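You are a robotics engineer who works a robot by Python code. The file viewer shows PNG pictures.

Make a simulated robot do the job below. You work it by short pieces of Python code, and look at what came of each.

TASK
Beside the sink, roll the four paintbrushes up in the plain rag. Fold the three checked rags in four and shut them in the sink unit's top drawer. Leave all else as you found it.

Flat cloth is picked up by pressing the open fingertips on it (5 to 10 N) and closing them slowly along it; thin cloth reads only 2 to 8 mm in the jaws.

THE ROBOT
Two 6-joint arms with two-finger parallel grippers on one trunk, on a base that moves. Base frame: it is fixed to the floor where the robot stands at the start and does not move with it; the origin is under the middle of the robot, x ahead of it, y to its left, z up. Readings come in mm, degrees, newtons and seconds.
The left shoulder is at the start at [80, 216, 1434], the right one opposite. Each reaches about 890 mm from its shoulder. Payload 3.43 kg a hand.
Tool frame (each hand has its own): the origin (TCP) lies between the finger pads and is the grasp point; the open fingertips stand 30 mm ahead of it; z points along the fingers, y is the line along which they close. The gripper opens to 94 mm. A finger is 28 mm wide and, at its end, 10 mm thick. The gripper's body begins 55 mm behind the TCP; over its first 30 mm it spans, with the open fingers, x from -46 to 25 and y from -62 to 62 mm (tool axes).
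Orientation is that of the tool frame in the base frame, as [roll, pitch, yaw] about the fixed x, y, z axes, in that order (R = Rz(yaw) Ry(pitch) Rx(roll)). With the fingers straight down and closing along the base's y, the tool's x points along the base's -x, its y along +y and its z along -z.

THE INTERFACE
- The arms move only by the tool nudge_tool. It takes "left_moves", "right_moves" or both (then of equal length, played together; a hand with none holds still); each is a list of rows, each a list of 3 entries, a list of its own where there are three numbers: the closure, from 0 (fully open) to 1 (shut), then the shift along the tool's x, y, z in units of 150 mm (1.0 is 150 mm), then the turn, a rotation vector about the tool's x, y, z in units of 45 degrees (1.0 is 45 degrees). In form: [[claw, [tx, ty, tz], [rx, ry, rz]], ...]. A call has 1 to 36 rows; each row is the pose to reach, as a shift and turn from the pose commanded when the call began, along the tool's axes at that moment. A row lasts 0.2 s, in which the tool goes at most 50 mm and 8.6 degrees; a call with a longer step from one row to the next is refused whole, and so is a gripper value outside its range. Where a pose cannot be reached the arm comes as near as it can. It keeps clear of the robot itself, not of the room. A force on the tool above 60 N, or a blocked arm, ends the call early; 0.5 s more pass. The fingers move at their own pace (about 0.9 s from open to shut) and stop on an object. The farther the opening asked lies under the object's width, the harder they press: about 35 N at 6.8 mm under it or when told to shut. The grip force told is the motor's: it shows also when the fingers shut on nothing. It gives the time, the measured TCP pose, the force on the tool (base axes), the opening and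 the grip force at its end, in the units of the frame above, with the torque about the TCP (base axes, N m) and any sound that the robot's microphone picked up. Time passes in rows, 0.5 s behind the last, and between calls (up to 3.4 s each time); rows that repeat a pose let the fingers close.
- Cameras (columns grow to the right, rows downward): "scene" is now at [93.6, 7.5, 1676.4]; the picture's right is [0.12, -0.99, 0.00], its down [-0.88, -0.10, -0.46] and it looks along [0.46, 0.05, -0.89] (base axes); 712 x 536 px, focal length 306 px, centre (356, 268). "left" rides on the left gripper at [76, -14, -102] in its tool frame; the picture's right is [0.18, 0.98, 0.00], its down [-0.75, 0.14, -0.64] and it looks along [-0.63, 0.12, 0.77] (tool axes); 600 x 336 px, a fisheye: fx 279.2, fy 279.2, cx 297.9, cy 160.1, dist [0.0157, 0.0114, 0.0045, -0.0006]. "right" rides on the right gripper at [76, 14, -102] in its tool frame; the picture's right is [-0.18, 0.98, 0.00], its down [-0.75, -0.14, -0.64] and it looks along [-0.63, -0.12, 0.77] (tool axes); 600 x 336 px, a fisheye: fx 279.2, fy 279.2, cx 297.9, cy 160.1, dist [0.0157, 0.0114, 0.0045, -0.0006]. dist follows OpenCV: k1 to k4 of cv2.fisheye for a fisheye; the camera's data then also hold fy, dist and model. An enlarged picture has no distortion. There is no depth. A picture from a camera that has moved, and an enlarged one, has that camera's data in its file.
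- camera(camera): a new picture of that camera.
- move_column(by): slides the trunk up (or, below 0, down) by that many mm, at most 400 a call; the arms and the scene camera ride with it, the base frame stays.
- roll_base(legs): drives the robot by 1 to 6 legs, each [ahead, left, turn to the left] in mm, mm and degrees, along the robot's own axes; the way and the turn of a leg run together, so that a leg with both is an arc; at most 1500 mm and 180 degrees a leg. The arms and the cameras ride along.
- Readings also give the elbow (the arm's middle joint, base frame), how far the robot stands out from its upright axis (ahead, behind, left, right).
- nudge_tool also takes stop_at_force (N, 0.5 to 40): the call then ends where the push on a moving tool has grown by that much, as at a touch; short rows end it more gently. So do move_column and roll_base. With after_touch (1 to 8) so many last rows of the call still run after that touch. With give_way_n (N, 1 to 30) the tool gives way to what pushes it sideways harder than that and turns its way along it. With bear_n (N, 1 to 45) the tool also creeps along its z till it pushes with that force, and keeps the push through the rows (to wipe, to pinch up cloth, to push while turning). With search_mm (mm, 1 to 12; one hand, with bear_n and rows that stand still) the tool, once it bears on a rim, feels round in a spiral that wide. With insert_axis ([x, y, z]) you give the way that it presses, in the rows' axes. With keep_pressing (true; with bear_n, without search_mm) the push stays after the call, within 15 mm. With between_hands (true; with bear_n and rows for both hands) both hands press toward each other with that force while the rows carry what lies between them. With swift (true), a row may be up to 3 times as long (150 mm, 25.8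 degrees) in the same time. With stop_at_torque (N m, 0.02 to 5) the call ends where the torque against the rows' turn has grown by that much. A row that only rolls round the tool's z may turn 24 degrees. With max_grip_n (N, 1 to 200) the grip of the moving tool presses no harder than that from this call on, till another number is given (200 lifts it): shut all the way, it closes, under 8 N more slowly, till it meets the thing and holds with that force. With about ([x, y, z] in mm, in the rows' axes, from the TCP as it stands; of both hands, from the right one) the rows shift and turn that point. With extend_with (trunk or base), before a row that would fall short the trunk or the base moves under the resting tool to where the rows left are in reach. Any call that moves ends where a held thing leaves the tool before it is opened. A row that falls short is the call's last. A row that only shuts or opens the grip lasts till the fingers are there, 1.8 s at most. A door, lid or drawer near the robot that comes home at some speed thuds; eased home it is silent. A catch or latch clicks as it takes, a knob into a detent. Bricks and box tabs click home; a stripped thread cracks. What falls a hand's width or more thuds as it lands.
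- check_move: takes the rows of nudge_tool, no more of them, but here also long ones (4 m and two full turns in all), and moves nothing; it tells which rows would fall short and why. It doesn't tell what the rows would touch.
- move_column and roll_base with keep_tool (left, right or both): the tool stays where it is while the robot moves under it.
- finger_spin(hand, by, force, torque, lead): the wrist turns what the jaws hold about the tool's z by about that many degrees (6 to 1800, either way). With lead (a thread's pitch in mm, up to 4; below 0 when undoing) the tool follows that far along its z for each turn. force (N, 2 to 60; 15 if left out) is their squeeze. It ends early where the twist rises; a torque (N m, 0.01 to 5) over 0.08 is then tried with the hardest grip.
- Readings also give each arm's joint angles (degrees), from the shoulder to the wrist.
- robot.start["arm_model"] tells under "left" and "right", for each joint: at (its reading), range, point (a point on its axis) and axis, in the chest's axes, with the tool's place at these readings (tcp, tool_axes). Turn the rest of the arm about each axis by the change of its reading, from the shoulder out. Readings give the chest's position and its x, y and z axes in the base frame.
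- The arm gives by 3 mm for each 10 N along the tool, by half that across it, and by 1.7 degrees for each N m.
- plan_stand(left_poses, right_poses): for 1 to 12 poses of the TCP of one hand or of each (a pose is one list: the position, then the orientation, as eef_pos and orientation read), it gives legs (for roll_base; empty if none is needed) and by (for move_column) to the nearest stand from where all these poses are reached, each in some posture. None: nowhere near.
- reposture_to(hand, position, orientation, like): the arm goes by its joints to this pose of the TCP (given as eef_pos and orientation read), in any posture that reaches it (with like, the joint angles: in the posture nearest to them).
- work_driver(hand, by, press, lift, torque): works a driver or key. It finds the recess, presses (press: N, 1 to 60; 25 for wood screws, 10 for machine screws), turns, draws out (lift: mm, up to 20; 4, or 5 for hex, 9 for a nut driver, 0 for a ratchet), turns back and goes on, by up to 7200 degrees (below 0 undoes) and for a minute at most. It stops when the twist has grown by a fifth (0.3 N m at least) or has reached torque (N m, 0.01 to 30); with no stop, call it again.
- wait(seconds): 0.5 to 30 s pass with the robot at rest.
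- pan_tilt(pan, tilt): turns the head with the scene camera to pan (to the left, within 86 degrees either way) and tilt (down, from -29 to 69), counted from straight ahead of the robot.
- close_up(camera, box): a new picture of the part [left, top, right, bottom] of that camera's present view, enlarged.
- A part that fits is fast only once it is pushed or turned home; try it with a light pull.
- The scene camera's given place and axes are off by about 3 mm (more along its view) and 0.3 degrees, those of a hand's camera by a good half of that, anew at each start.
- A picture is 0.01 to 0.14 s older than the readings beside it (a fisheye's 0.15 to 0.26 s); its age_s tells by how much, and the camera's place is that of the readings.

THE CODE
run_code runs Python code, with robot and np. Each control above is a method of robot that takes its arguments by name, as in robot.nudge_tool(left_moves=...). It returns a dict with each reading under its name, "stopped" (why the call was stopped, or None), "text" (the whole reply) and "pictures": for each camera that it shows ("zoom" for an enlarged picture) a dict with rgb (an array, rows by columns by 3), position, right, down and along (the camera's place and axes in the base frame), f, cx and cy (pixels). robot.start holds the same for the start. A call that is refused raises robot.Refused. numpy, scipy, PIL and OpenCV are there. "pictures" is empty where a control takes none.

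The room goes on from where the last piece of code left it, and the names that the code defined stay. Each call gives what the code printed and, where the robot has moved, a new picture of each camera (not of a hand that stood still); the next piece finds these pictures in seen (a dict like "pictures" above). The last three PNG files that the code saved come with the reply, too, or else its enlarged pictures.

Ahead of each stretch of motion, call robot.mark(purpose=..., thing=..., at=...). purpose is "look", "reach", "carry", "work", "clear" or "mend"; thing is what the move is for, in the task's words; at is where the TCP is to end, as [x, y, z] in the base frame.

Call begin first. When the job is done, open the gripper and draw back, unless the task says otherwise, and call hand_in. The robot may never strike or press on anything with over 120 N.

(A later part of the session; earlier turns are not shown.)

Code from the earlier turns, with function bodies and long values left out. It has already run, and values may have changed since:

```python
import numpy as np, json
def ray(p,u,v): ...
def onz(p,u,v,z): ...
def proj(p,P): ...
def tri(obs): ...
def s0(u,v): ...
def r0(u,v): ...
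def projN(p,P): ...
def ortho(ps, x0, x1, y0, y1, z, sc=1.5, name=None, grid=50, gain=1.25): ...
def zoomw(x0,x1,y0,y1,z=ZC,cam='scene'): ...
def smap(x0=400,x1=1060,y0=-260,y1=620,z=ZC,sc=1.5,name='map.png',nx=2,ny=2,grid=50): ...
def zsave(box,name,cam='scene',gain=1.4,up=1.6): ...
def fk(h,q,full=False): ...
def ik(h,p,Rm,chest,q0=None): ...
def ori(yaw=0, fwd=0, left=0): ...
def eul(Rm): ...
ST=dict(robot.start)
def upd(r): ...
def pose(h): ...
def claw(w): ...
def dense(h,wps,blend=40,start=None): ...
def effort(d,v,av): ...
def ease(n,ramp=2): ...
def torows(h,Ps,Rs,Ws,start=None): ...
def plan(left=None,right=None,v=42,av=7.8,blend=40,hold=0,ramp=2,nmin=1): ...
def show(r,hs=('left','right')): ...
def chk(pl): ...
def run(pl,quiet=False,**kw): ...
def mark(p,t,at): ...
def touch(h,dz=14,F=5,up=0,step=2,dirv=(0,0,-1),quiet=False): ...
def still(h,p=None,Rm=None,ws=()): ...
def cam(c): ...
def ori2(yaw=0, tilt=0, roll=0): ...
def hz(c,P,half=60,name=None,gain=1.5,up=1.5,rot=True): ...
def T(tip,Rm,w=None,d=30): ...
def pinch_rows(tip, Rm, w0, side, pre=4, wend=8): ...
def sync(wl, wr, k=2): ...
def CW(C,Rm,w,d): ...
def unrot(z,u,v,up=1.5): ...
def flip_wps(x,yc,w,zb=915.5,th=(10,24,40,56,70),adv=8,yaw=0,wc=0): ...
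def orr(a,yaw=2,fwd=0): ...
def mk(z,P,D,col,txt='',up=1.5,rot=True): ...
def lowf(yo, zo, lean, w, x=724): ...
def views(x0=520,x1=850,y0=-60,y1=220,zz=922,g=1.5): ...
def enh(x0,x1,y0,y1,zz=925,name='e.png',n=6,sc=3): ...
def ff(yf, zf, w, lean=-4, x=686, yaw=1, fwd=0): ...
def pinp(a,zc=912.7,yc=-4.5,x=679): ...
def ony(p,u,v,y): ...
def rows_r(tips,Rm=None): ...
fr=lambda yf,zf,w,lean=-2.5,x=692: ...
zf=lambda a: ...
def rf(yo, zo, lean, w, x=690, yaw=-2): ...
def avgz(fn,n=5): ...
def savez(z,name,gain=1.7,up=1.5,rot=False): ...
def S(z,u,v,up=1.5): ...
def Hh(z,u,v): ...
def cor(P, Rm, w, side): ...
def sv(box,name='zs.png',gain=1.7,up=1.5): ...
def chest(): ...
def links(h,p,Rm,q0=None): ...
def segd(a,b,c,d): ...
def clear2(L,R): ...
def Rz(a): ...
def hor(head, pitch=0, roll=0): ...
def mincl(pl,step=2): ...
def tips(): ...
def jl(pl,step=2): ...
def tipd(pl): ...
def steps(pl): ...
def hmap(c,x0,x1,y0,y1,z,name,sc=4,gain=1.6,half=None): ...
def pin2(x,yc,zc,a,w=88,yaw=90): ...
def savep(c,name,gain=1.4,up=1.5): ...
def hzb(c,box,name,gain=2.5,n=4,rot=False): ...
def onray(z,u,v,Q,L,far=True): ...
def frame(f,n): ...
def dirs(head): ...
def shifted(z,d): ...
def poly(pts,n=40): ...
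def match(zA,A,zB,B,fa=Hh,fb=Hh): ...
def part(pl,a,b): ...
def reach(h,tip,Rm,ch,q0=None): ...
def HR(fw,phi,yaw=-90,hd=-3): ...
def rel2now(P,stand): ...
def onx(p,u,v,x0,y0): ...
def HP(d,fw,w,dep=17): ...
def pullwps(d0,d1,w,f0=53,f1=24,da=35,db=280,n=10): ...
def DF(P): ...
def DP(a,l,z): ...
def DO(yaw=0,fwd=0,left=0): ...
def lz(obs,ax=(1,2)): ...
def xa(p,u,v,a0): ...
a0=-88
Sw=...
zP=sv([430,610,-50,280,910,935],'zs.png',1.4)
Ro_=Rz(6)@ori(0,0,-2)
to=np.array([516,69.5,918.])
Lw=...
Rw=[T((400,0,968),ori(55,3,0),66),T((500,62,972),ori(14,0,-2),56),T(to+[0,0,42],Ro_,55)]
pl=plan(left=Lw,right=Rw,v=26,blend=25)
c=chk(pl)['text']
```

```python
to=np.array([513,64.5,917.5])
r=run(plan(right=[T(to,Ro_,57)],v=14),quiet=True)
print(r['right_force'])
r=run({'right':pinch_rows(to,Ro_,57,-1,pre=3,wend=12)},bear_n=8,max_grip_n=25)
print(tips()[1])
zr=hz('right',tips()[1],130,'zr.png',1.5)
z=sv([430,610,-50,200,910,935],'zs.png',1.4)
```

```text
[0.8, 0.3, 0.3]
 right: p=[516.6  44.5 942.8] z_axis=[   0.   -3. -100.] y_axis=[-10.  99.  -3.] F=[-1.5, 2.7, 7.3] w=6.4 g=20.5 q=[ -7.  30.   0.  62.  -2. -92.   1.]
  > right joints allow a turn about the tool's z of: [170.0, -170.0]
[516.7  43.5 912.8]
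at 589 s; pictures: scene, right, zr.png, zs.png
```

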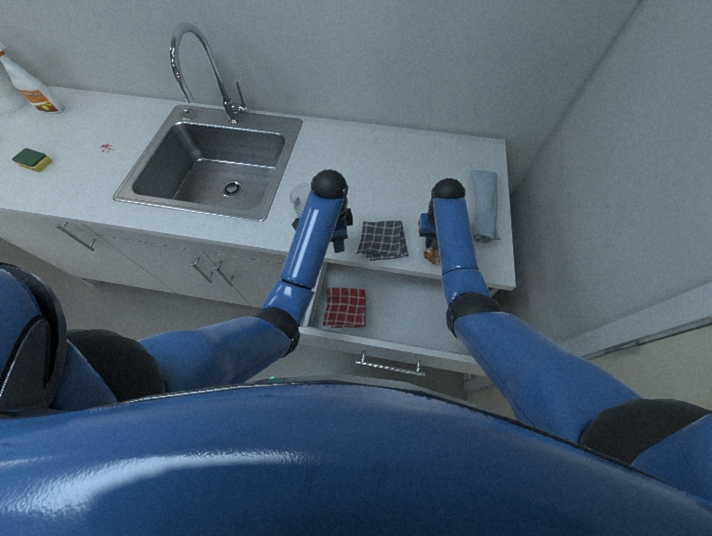

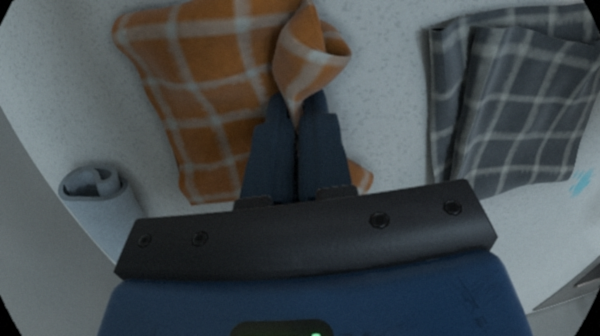

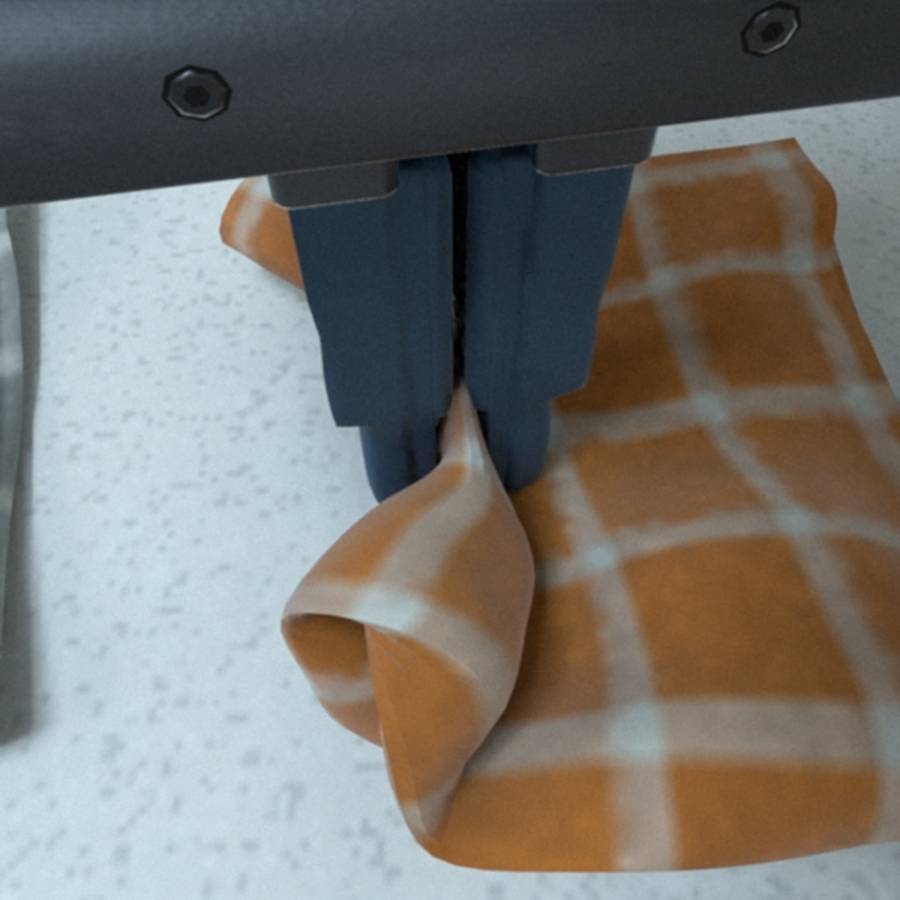

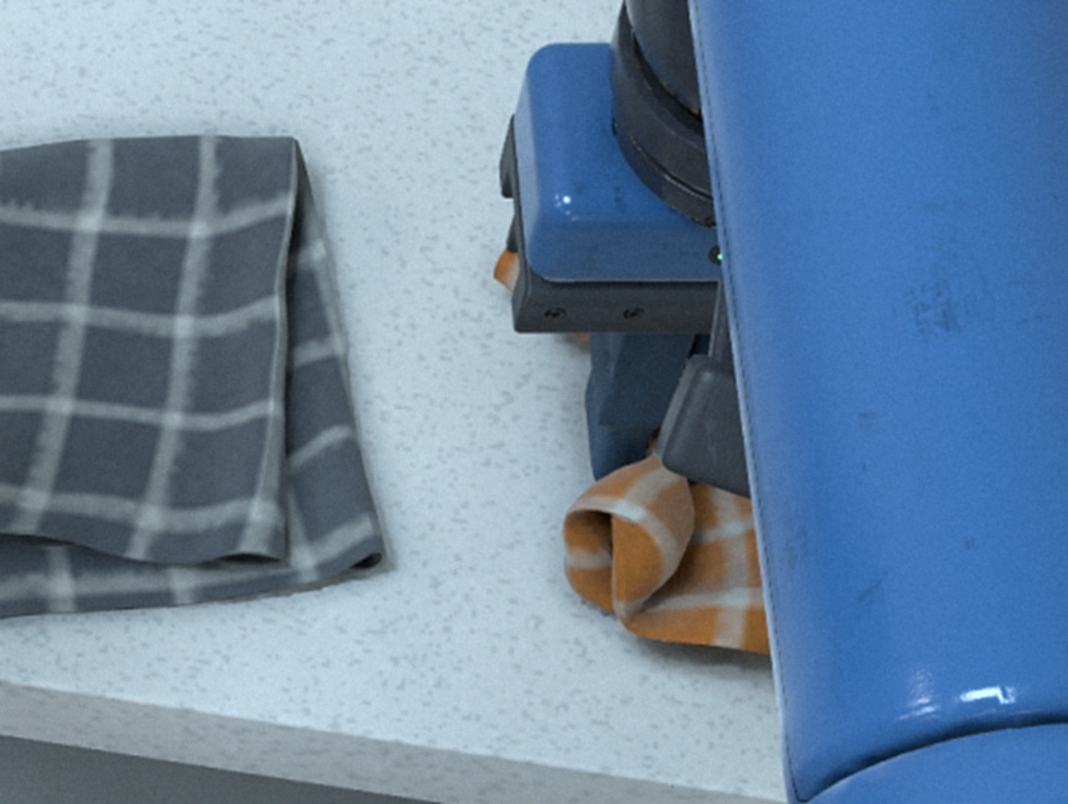

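```python
t0=tips()[1]
Rw=[T(t0+[0,-3,60],Ro_,0),T((505,25,1015),ori(5,3,-4),0),T((400,-50,1020),ori(0,8,-8),0),T(DP(-98,-215,1000),DO(0,5,-12),0),T(DP(-102,-222,945),DO(0,0,-18),0)]
pl=plan(right=Rw,v=22,blend=30); c=chk(pl)['text']; print(len(pl['right'][0]),c,mincl(pl))
if 'every row' in c:
    mark('carry','orange checked rag to the top drawer',Rw[-1][0])
    r=run(pl)
    z=sv([240,420,-170,-30,830,980],'zs.png',1.5)
    zl=hz('left',tips()[1]-[0,0,40],50,'zl.png',1.6)
    pR=savep('right','pr.png',1.6)
```

```text
19 every row is in reach ([180, 182, 185, 196, 215, 238, 259, 277, 275, 267, 267], array([ -13.,   19.,    0.,   92.,   -1., -108.,  -58.]), array([   3.,   -2.,    0.,  111.,  -19., -107.,   -6.]))
 right: p=[316.2 -89.6 969.2] z_axis=[ -2. -31. -95.] y_axis=[  4.  95. -31.] F=[0.4, 0.5, -0.1] w=6.2 g=19.8 q=[   3.   -3.    0.  110.  -19. -107.   -6.]
  > right joints allow a turn about the tool's z of: [170.0, -160.0]
at 594 s; pictures: scene, right, zs.png, zl.png, pr.png
```

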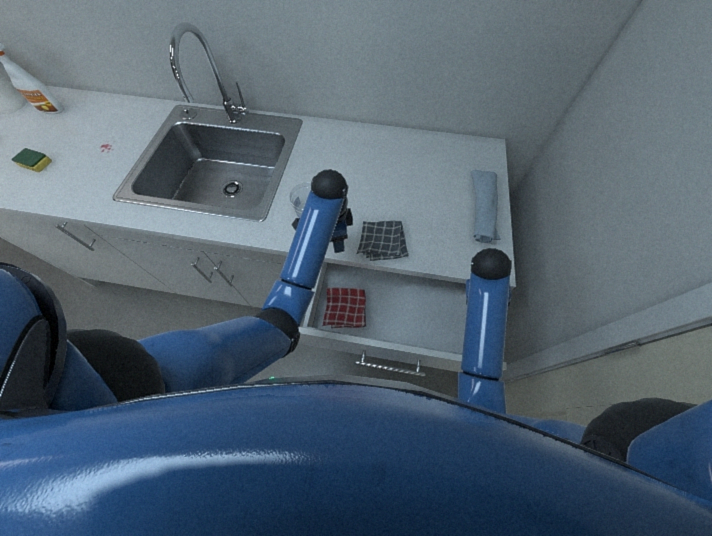

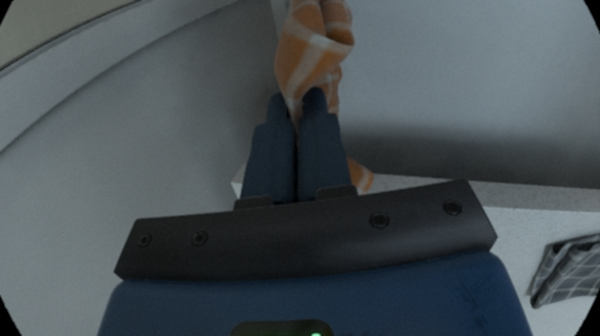

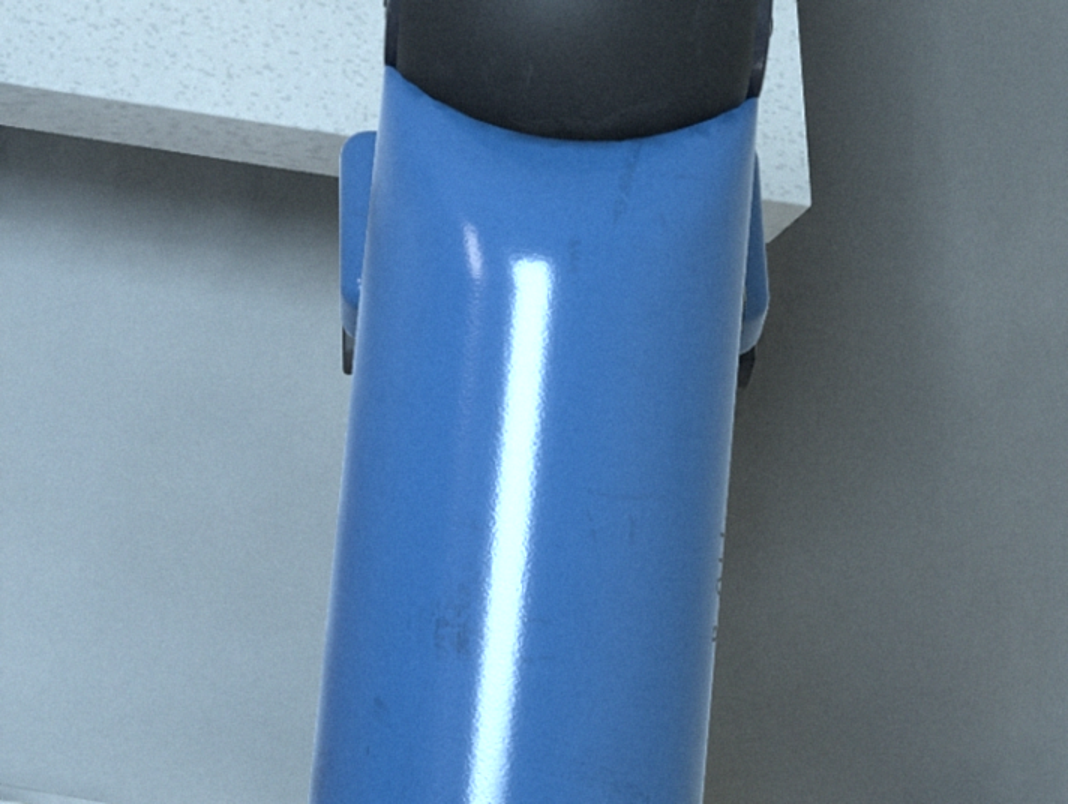

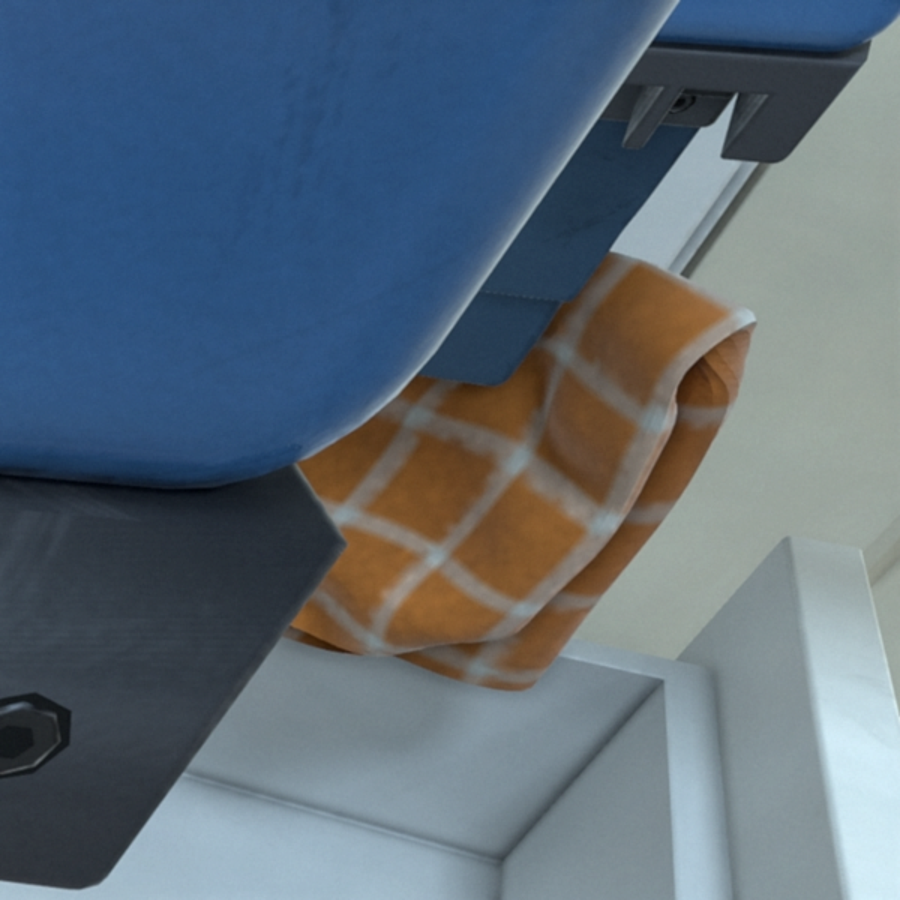

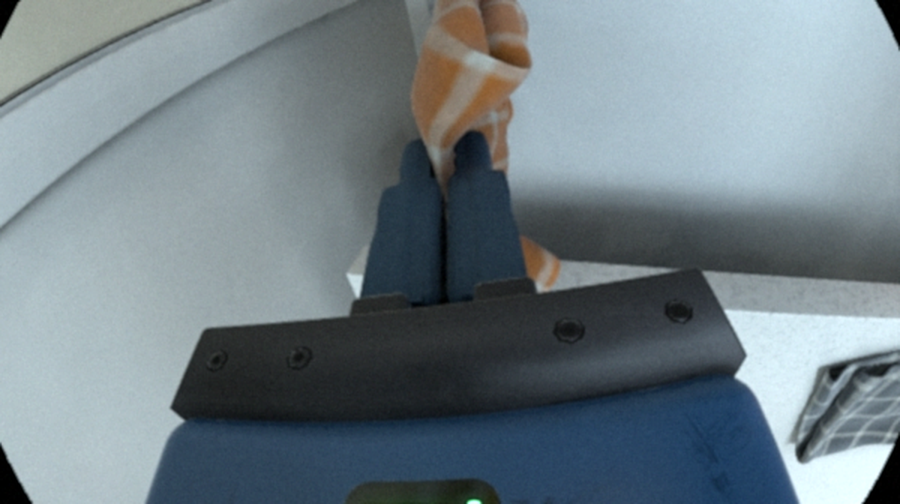

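```python
a1=-102
Rw=[T(DP(a1,-231,897),DO(0,0,-30),0),T(DP(a1,-229,868),DO(0,0,-36),0),T(DP(a1,-188,833),DO(0,0,-36),0),T(DP(a1,-158,803),DO(0,0,-34),0),T(DP(a1,-136,787),DO(0,0,-30),0)]
pl=plan(right=Rw,v=13,blend=15); c=chk(pl)['text']; print(len(pl['right'][0]),c,mincl(pl))
if 'every row' in c:
    mark('carry','orange checked rag: lay it in the top drawer',Rw[-1][0])
    r=run(pl)
    z=sv([230,420,-150,50,767,800],'zs.png',1.5)
    zl=hz('left',tips()[1]-[0,20,10],50,'zl.png',1.8)
    zr=hz('right',DP(a1,-170,775),160,'zr.png',1.7)
```

```text
17 every row is in reach ([265, 247, 229, 211, 196, 182, 173, 166, 164, 164], array([ -13.,   19.,    0.,   92.,   -1., -108.,  -58.]), array([-19.,   4.,   0.,  71., -28., -87.,  26.]))
 right: p=[323.    3.7 812.1] z_axis=[ -2. -50. -86.] y_axis=[  5.  86. -50.] F=[0.4, -0.6, -1.1] w=6.2 g=20.3 q=[-19.   4.   0.  71. -28. -87.  26.]
  > right joints allow a turn about the tool's z of: [140.0, -190.0]
at 598 s; pictures: scene, right, zs.png, zl.png, zr.png
```

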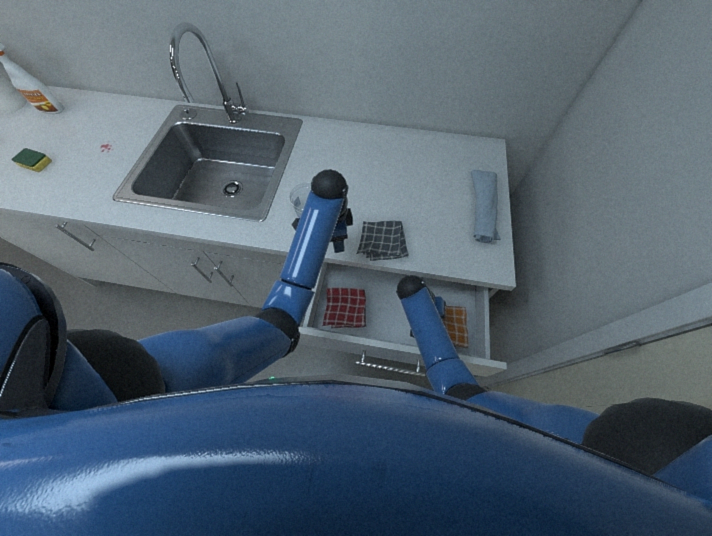

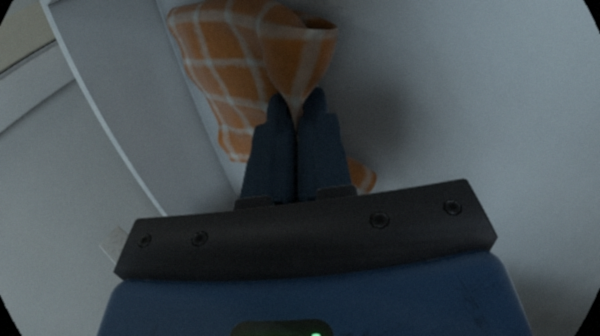

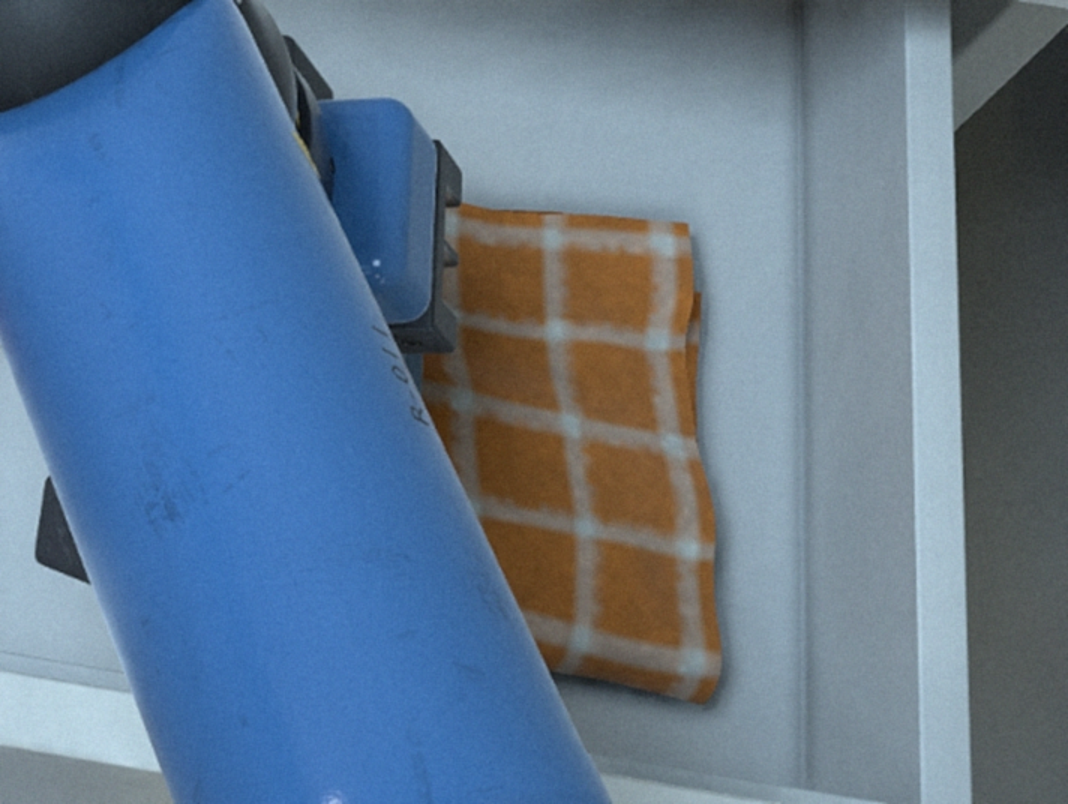

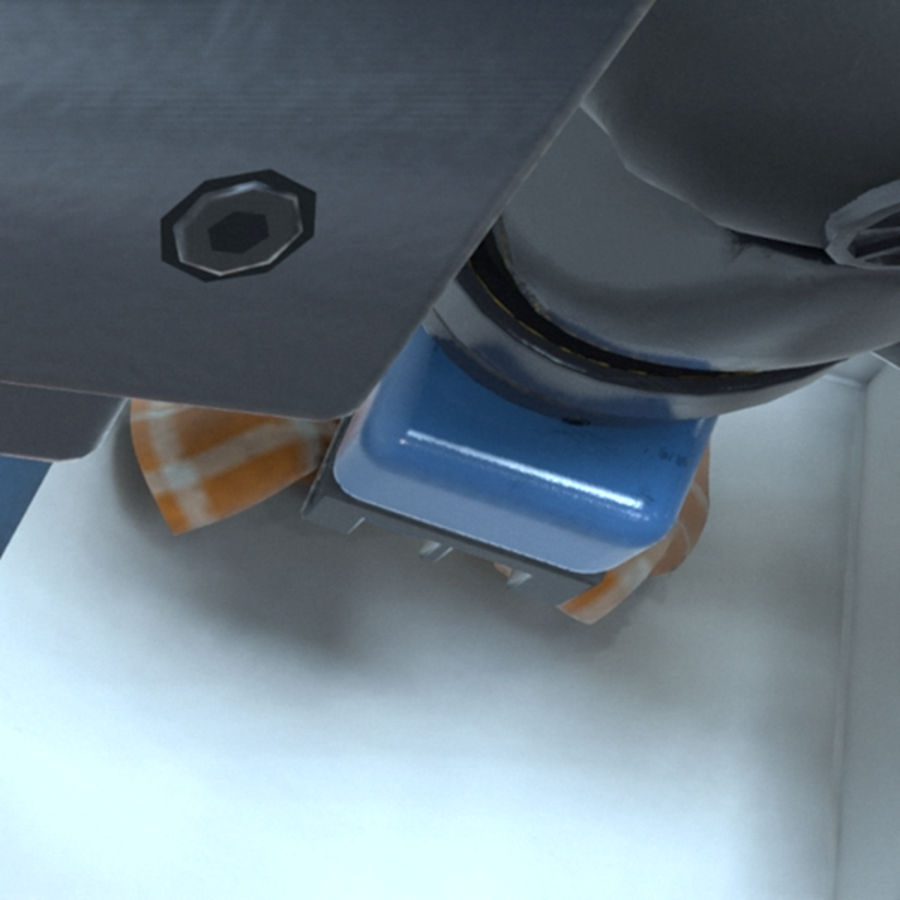

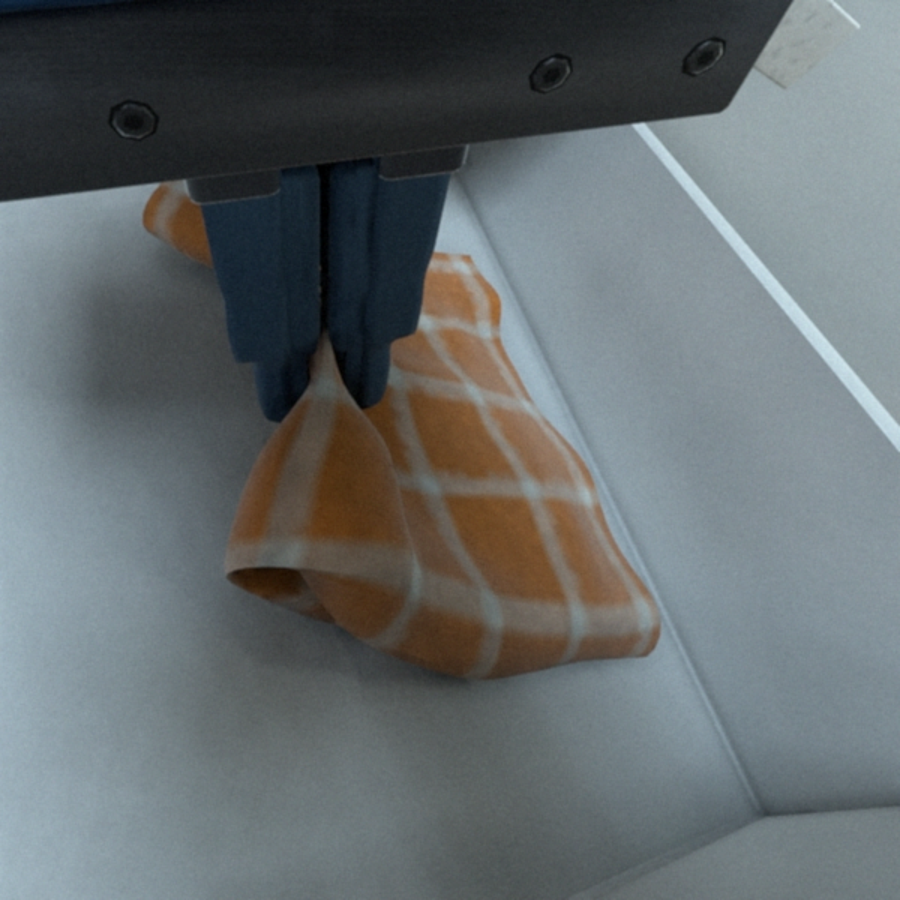

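```python
Rg=Rz(7)@ori(-90,-2,0); tg=np.array([566,196,917.5])
for cz in(1407,1397):
    ch=chest().copy(); ch[2]=cz; q=ST['left_joint angles']; print(cz)
    for nm,w in[('pinch',T(tg,Rg)),('pinched',T(tg-[22,3,4],Rg)),('lift',T((535,192,1015),ori(-80,0,0))),('lift2',T((535,192,1015),ori(-80,8,-4))),('carry',T((420,130,1020),ori(-35,12,-14))),('above',T(DP(-100,-70,985),DO(0,4,-22))),('start',T(DP(-102,-78,870),DO(0,0,-36))),('end',T(DP(-102,20,787),DO(0,0,-30)))]:
        q,e=ik('left',w[0],w[1],ch,q); print('  ',nm,np.round(q),round(e,1))
    q=ST['right_joint angles']
    for nm,w in[('standby',T((245,-100,925),DO(70,4,10))),('handle',HP(275,22,0)),('h150',HP(150,38,0)),('h0',HP(0,53,0))]:
        q,e=ik('right',w[0],w[1],ch,q); print('  R',nm,np.round(q),round(e,1))
```

```text
1407
   pinch [-21.  55.   0.  28.   1. -85. -62.] 0.0
   pinched [-22.  47.   0.  42.   1. -91. -61.] 0.0
   lift [ -23.   45.    0.   65.    0. -110.  -57.] 0.0
   lift2 [ -23.   38.    0.   77.    1. -106.  -57.] 0.0
   carry [ -32.   22.    0.  104.    6. -108.    1.] 0.0
   above [ -40.   17.    0.  104.   15. -104.   44.] 0.0
   start [-35.  10.   0.  88.  31. -78.  30.] 0.0
   end [-25.   5.   0.  81.  29. -76.  17.] 0.0
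  R standby [  29.  -11.    0.  128.   12. -115.  -90.] 6.4
  R handle [-57. -31.   0. 114. -20. -73. -26.] 0.0
  R h150 [-39. -23.   0. 104. -30. -55. -36.] 0.0
  R h0 [-25.  -7.   0.  83. -42. -34. -36.] 0.0
1397
   pinch [-21.  54.   0.  32.   1. -88. -62.] 0.0
   pinched [-22.  47.   0.  45.   1. -93. -61.] 0.0
   lift [ -23.   45.    0.   66.    0. -111.  -57.] 0.0
   lift2 [ -23.   39.    0.   78.    1. -108.  -57.] 0.0
   carry [ -32.   23.    0.  105.    6. -110.    1.] 0.0
   above [ -40.   17.    0.  105.   15. -105.   45.] 0.0
   start [-35.  10.   0.  89.  31. -80.  31.] 0.0
   end [-25.   5.   0.  83.  28. -77.  18.] 0.0
  R standby [  29.  -12.    0.  129.   12. -115.  -90.] 11.7
  R handle [-57. -31.   0. 116. -20. -74. -26.] 0.0
  R h150 [-39. -23.   0. 106. -30. -56. -37.] 0.0
  R h0 [-25.  -7.   0.  85. -40. -35. -38.] 0.0
at 598 s; pictures: none, as the robot has not moved
```

```python
Rm=DO(0,0,-30)
Ps=[T(DP(a1,-135,785),Rm)[0],T(DP(a1,-131,785),Rm)[0],T(DP(a1,-125,786),Rm)[0],T(DP(a1,-121,788),Rm)[0],T(DP(a1,-119,790),Rm)[0]]
Rw=[T(DP(a1,-119,790)-50*Rm[:,2],Rm,30),T(DP(-110,-105,880),DO(12,0,-18),30),T((280,-40,945),DO(45,6,-4),32),T((250,-70,970),DO(70,9,3),34)]
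Lw=[T((510,260,1015),ori(-78,2,0),56),T(tg+[0,0,105],Rg,56)]
mark('clear','orange checked rag: let go in the drawer',Rw[-1][0])
r=run({'right':(Ps,[Rm]*5,[0,13,23,30,30])},quiet=True)
pl=plan(left=Lw,right=Rw,v=24,blend=25); c=chk(pl)['text']; print(len(pl['left'][0]),c,mincl(pl))
if 'every row' in c:
    mark('reach','grey checked rag, by its spine',T(tg,Rg)[0])
    r=run(pl,quiet=True)
    r=upd(robot.move_column(by=-60)); print(tips(),chest())
    z=sv([230,420,-150,80,767,800],'zs.png',1.5)
    zl=hz('left',tg,150,'zl.png',1.4)
    ortho([cam('left')],430,640,90,290,918,sc=4,name='o1.png',grid=20,gain=1.4)
```

```text
14 every row is in reach ([143, 119, 152, 182, 222, 259, 293, 294], array([-21.,  52.,   0.,  41.,   1., -95., -62.]), array([  17.,  -17.,    0.,  130.,    5., -105.,  -82.]))
[array([566.1, 196. , 962.7]), array([250.3, -69.6, 910.6])] [ -92.1  206.2 1407.4]
at 603 s; pictures: scene, right, left, zs.png, zl.png, o1.png
```

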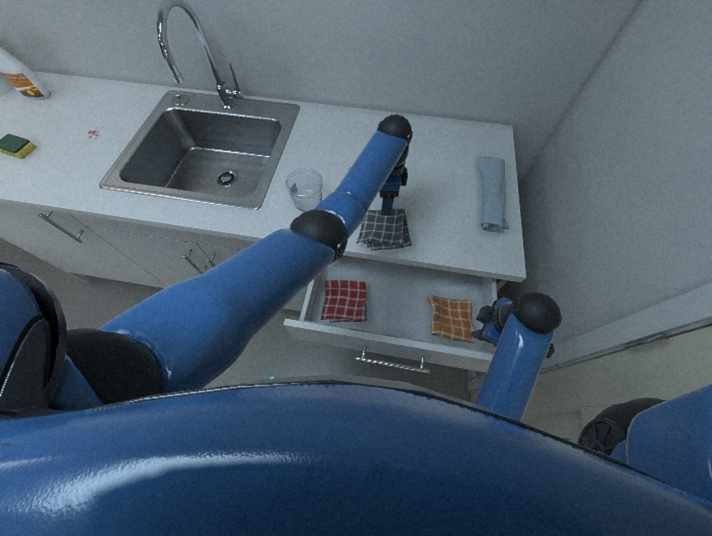

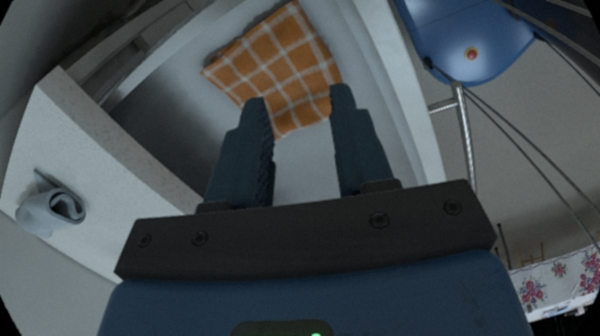

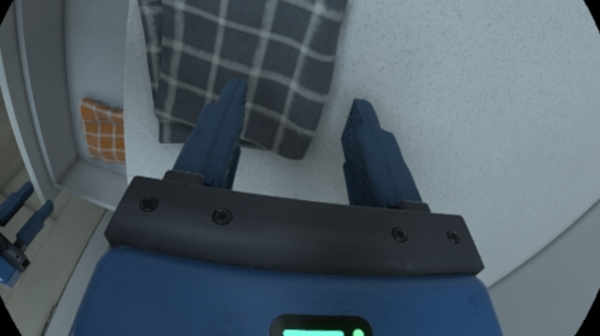

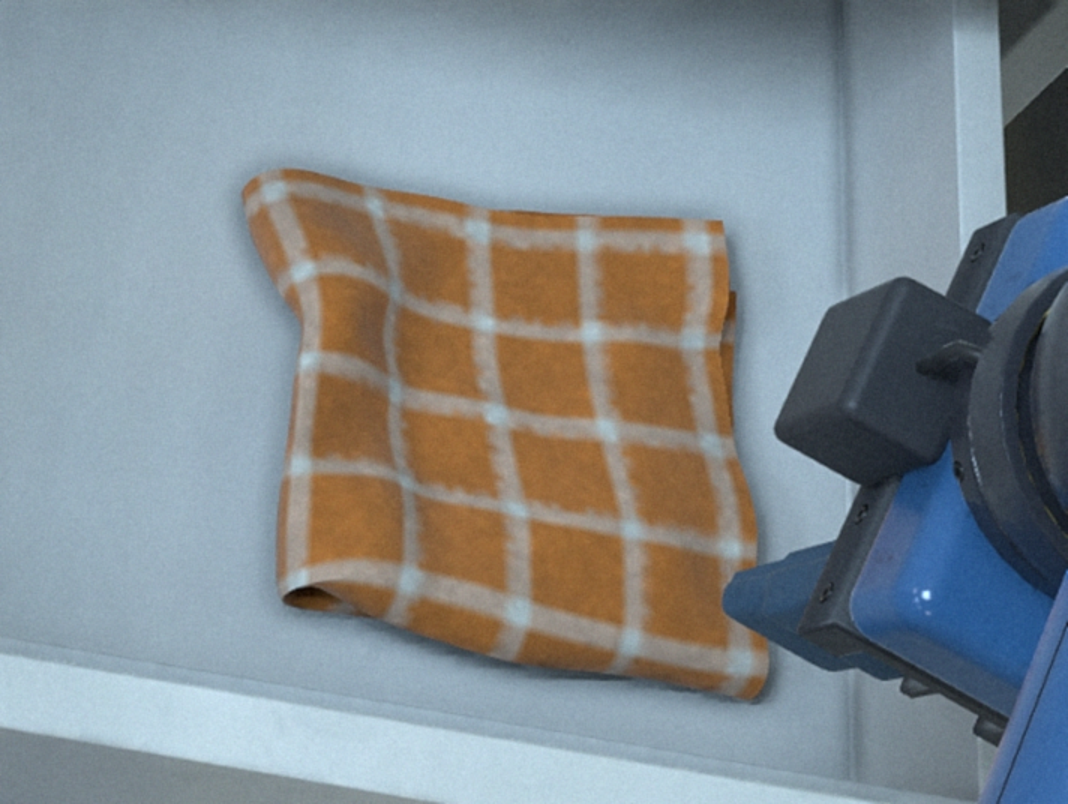

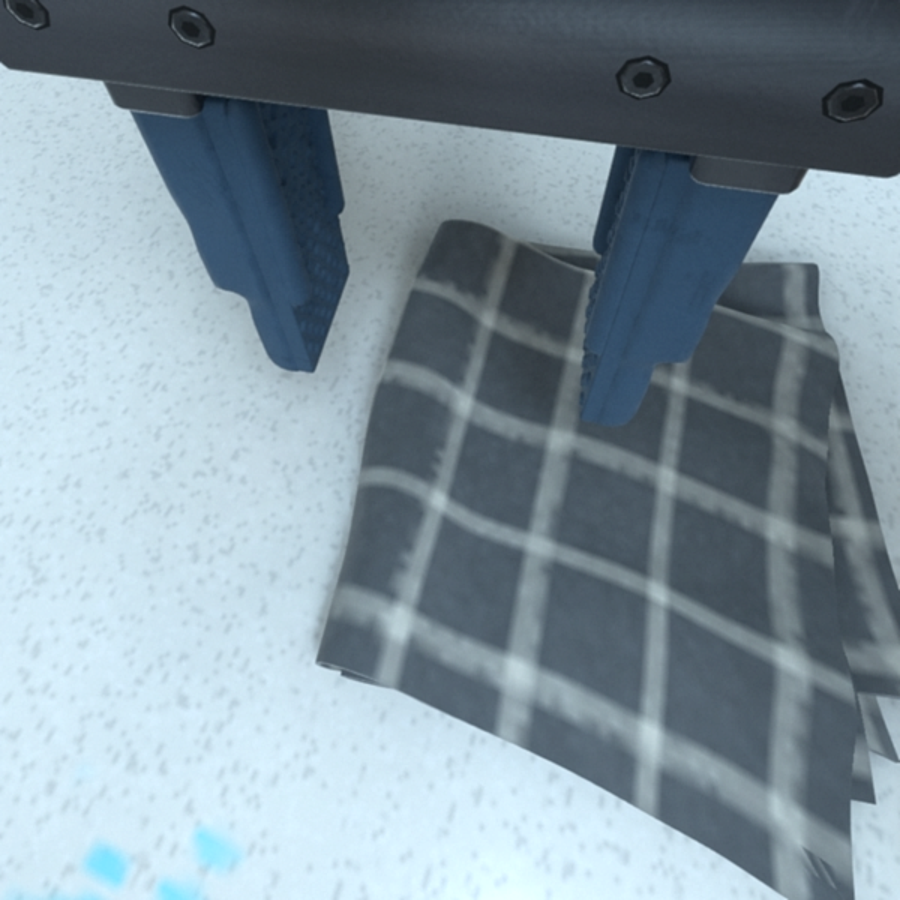

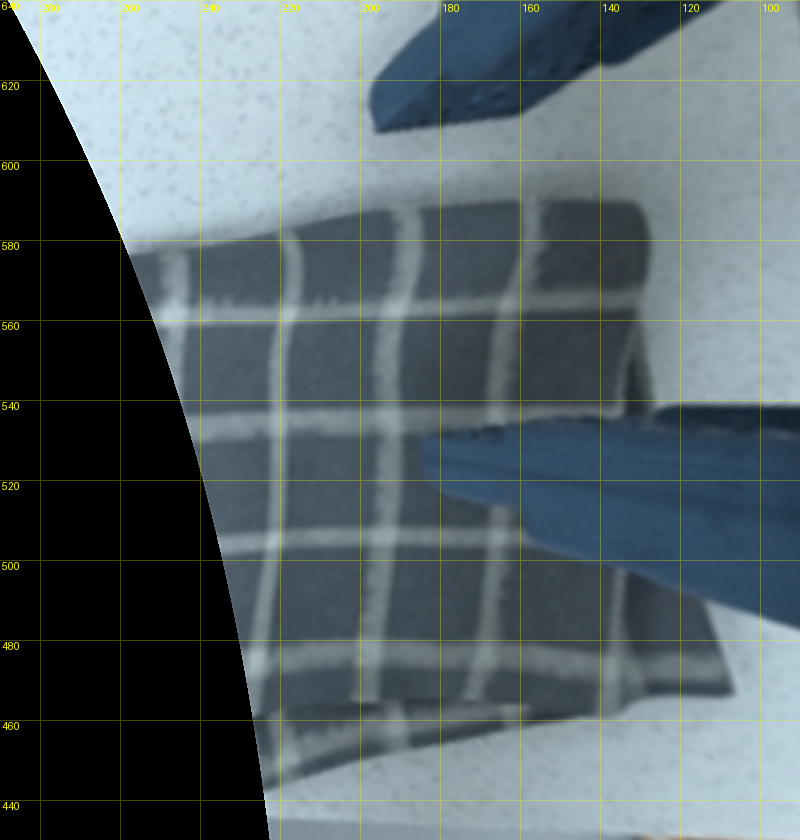

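```python
tg=np.array([566,194,917.5])
r=run(plan(left=[T(tg,Rg,56)],v=14),quiet=True)
print(r['left_force'])
r=run({'left':pinch_rows(tg,Rg,56,-1,pre=3,wend=12)},bear_n=8,max_grip_n=25)
print(tips()[0])
zl=hz('left',tips()[0],140,'zl.png',1.5)
z=sv([430,610,90,290,910,935],'zs.png',1.4)
```

```text
[-0.4, -0.3, 2.1]
 left: p=[545.8 191.2 942.8] z_axis=[  -3.   -1. -100.] y_axis=[99. 12. -3.] F=[0.7, -1.4, 7.6] w=9.4 g=23.3 q=[-22.  48.   0.  42.   1. -90. -61.]
  > left joints allow a turn about the tool's z of: [110.0, -230.0]
[544.8 190.9 912.8]
at 608 s; pictures: scene, left, zl.png, zs.png
```

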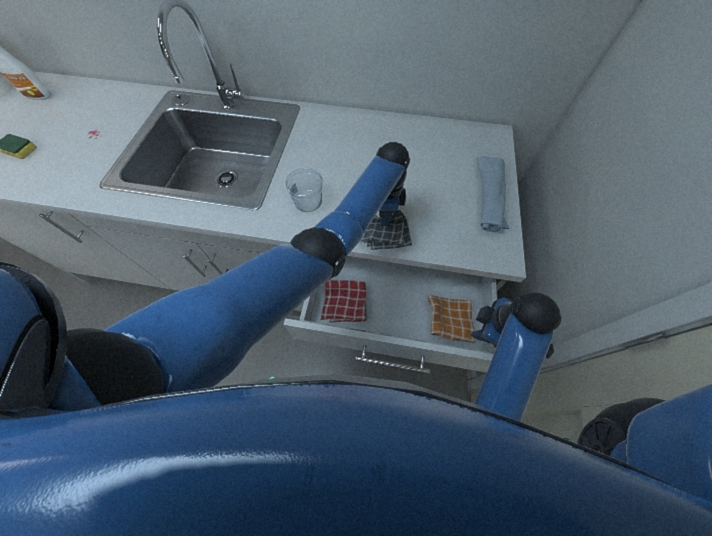

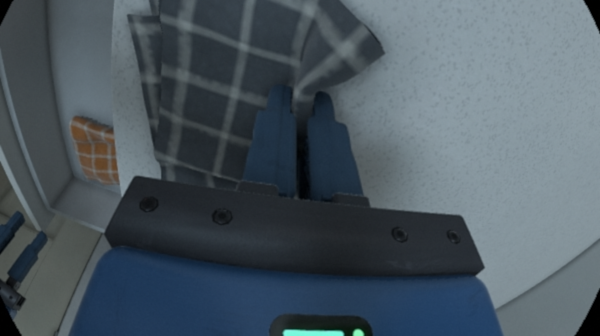

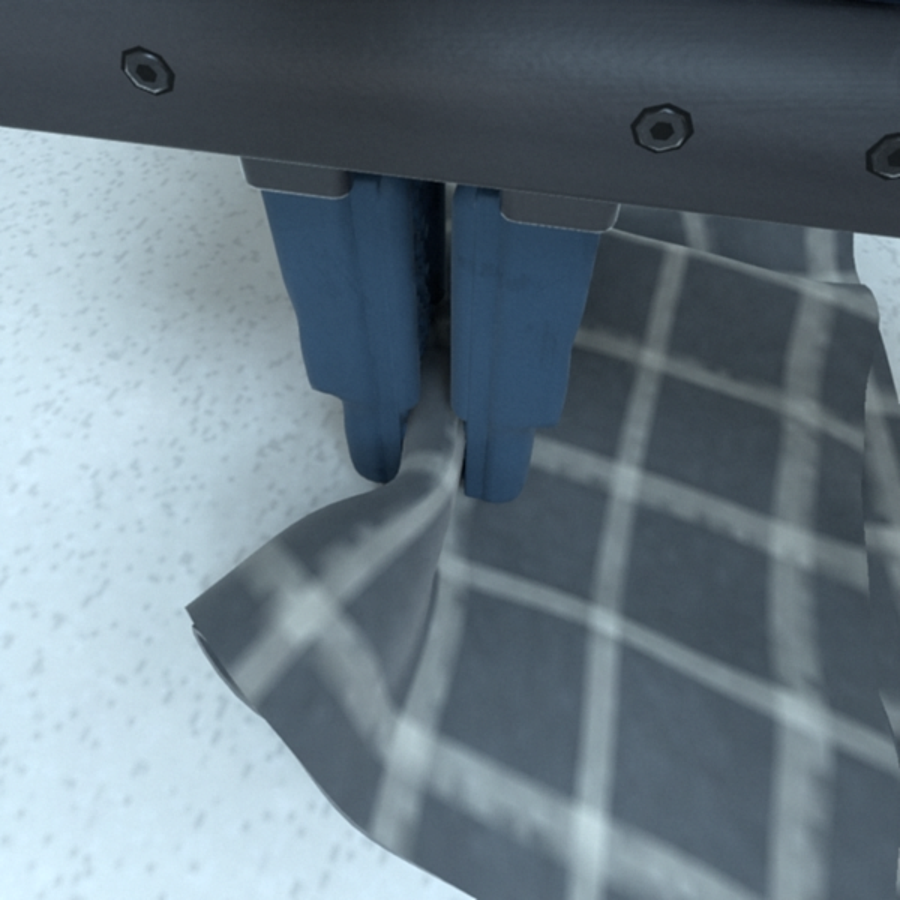

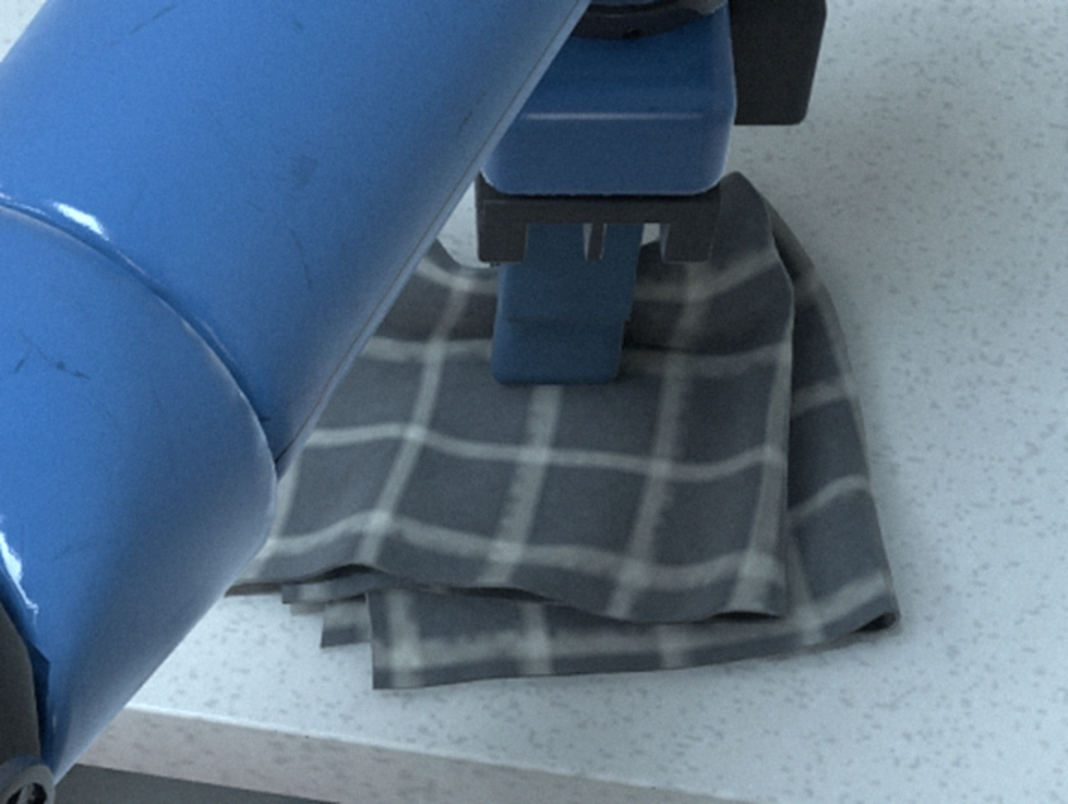

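```python
t0=tips()[0]; a2=-110
Lw=[T(t0+[-3,0,60],Rg,0),T((525,188,1022),ori(-76,3,-2),0),T((420,130,1028),ori(-38,12,-14),0),T(DP(-104,-45,1005),DO(-4,6,-22),0),T(DP(a2,-64,925),DO(0,0,-30),0)]
pl=plan(left=Lw,v=22,av=7,blend=30); c=chk(pl)['text']; print(len(pl['left'][0]),c,mincl(pl))
if 'every row' in c:
    mark('carry','grey checked rag to the top drawer',Lw[-1][0])
    r=run(pl)
    z=sv([230,420,-20,140,800,960],'zs.png',1.6)
    zr=hz('right',tips()[0]-[0,0,50],90,'zr.png',1.8)
    pL=savep('left','pl.png',1.6)
```

```text
22 every row is in reach ([288, 288, 285, 276, 252, 217, 183, 152, 116, 102, 105, 104], array([-36.,  11.,   0.,  99.,  25., -92.,  38.]), array([  17.,  -17.,    0.,  130.,    5., -105.,  -82.]))
 left: p=[316.8  75.8 946.1] z_axis=[ -2. -50. -87.] y_axis=[  4.  87. -50.] F=[-0.3, 0.6, 0.0] w=5.5 g=20.1 q=[-36.  10.   0.  98.  24. -91.  38.]
  > left joints allow a turn about the tool's z of: [210.0, -130.0]
at 614 s; pictures: scene, left, zs.png, zr.png, pl.png
```

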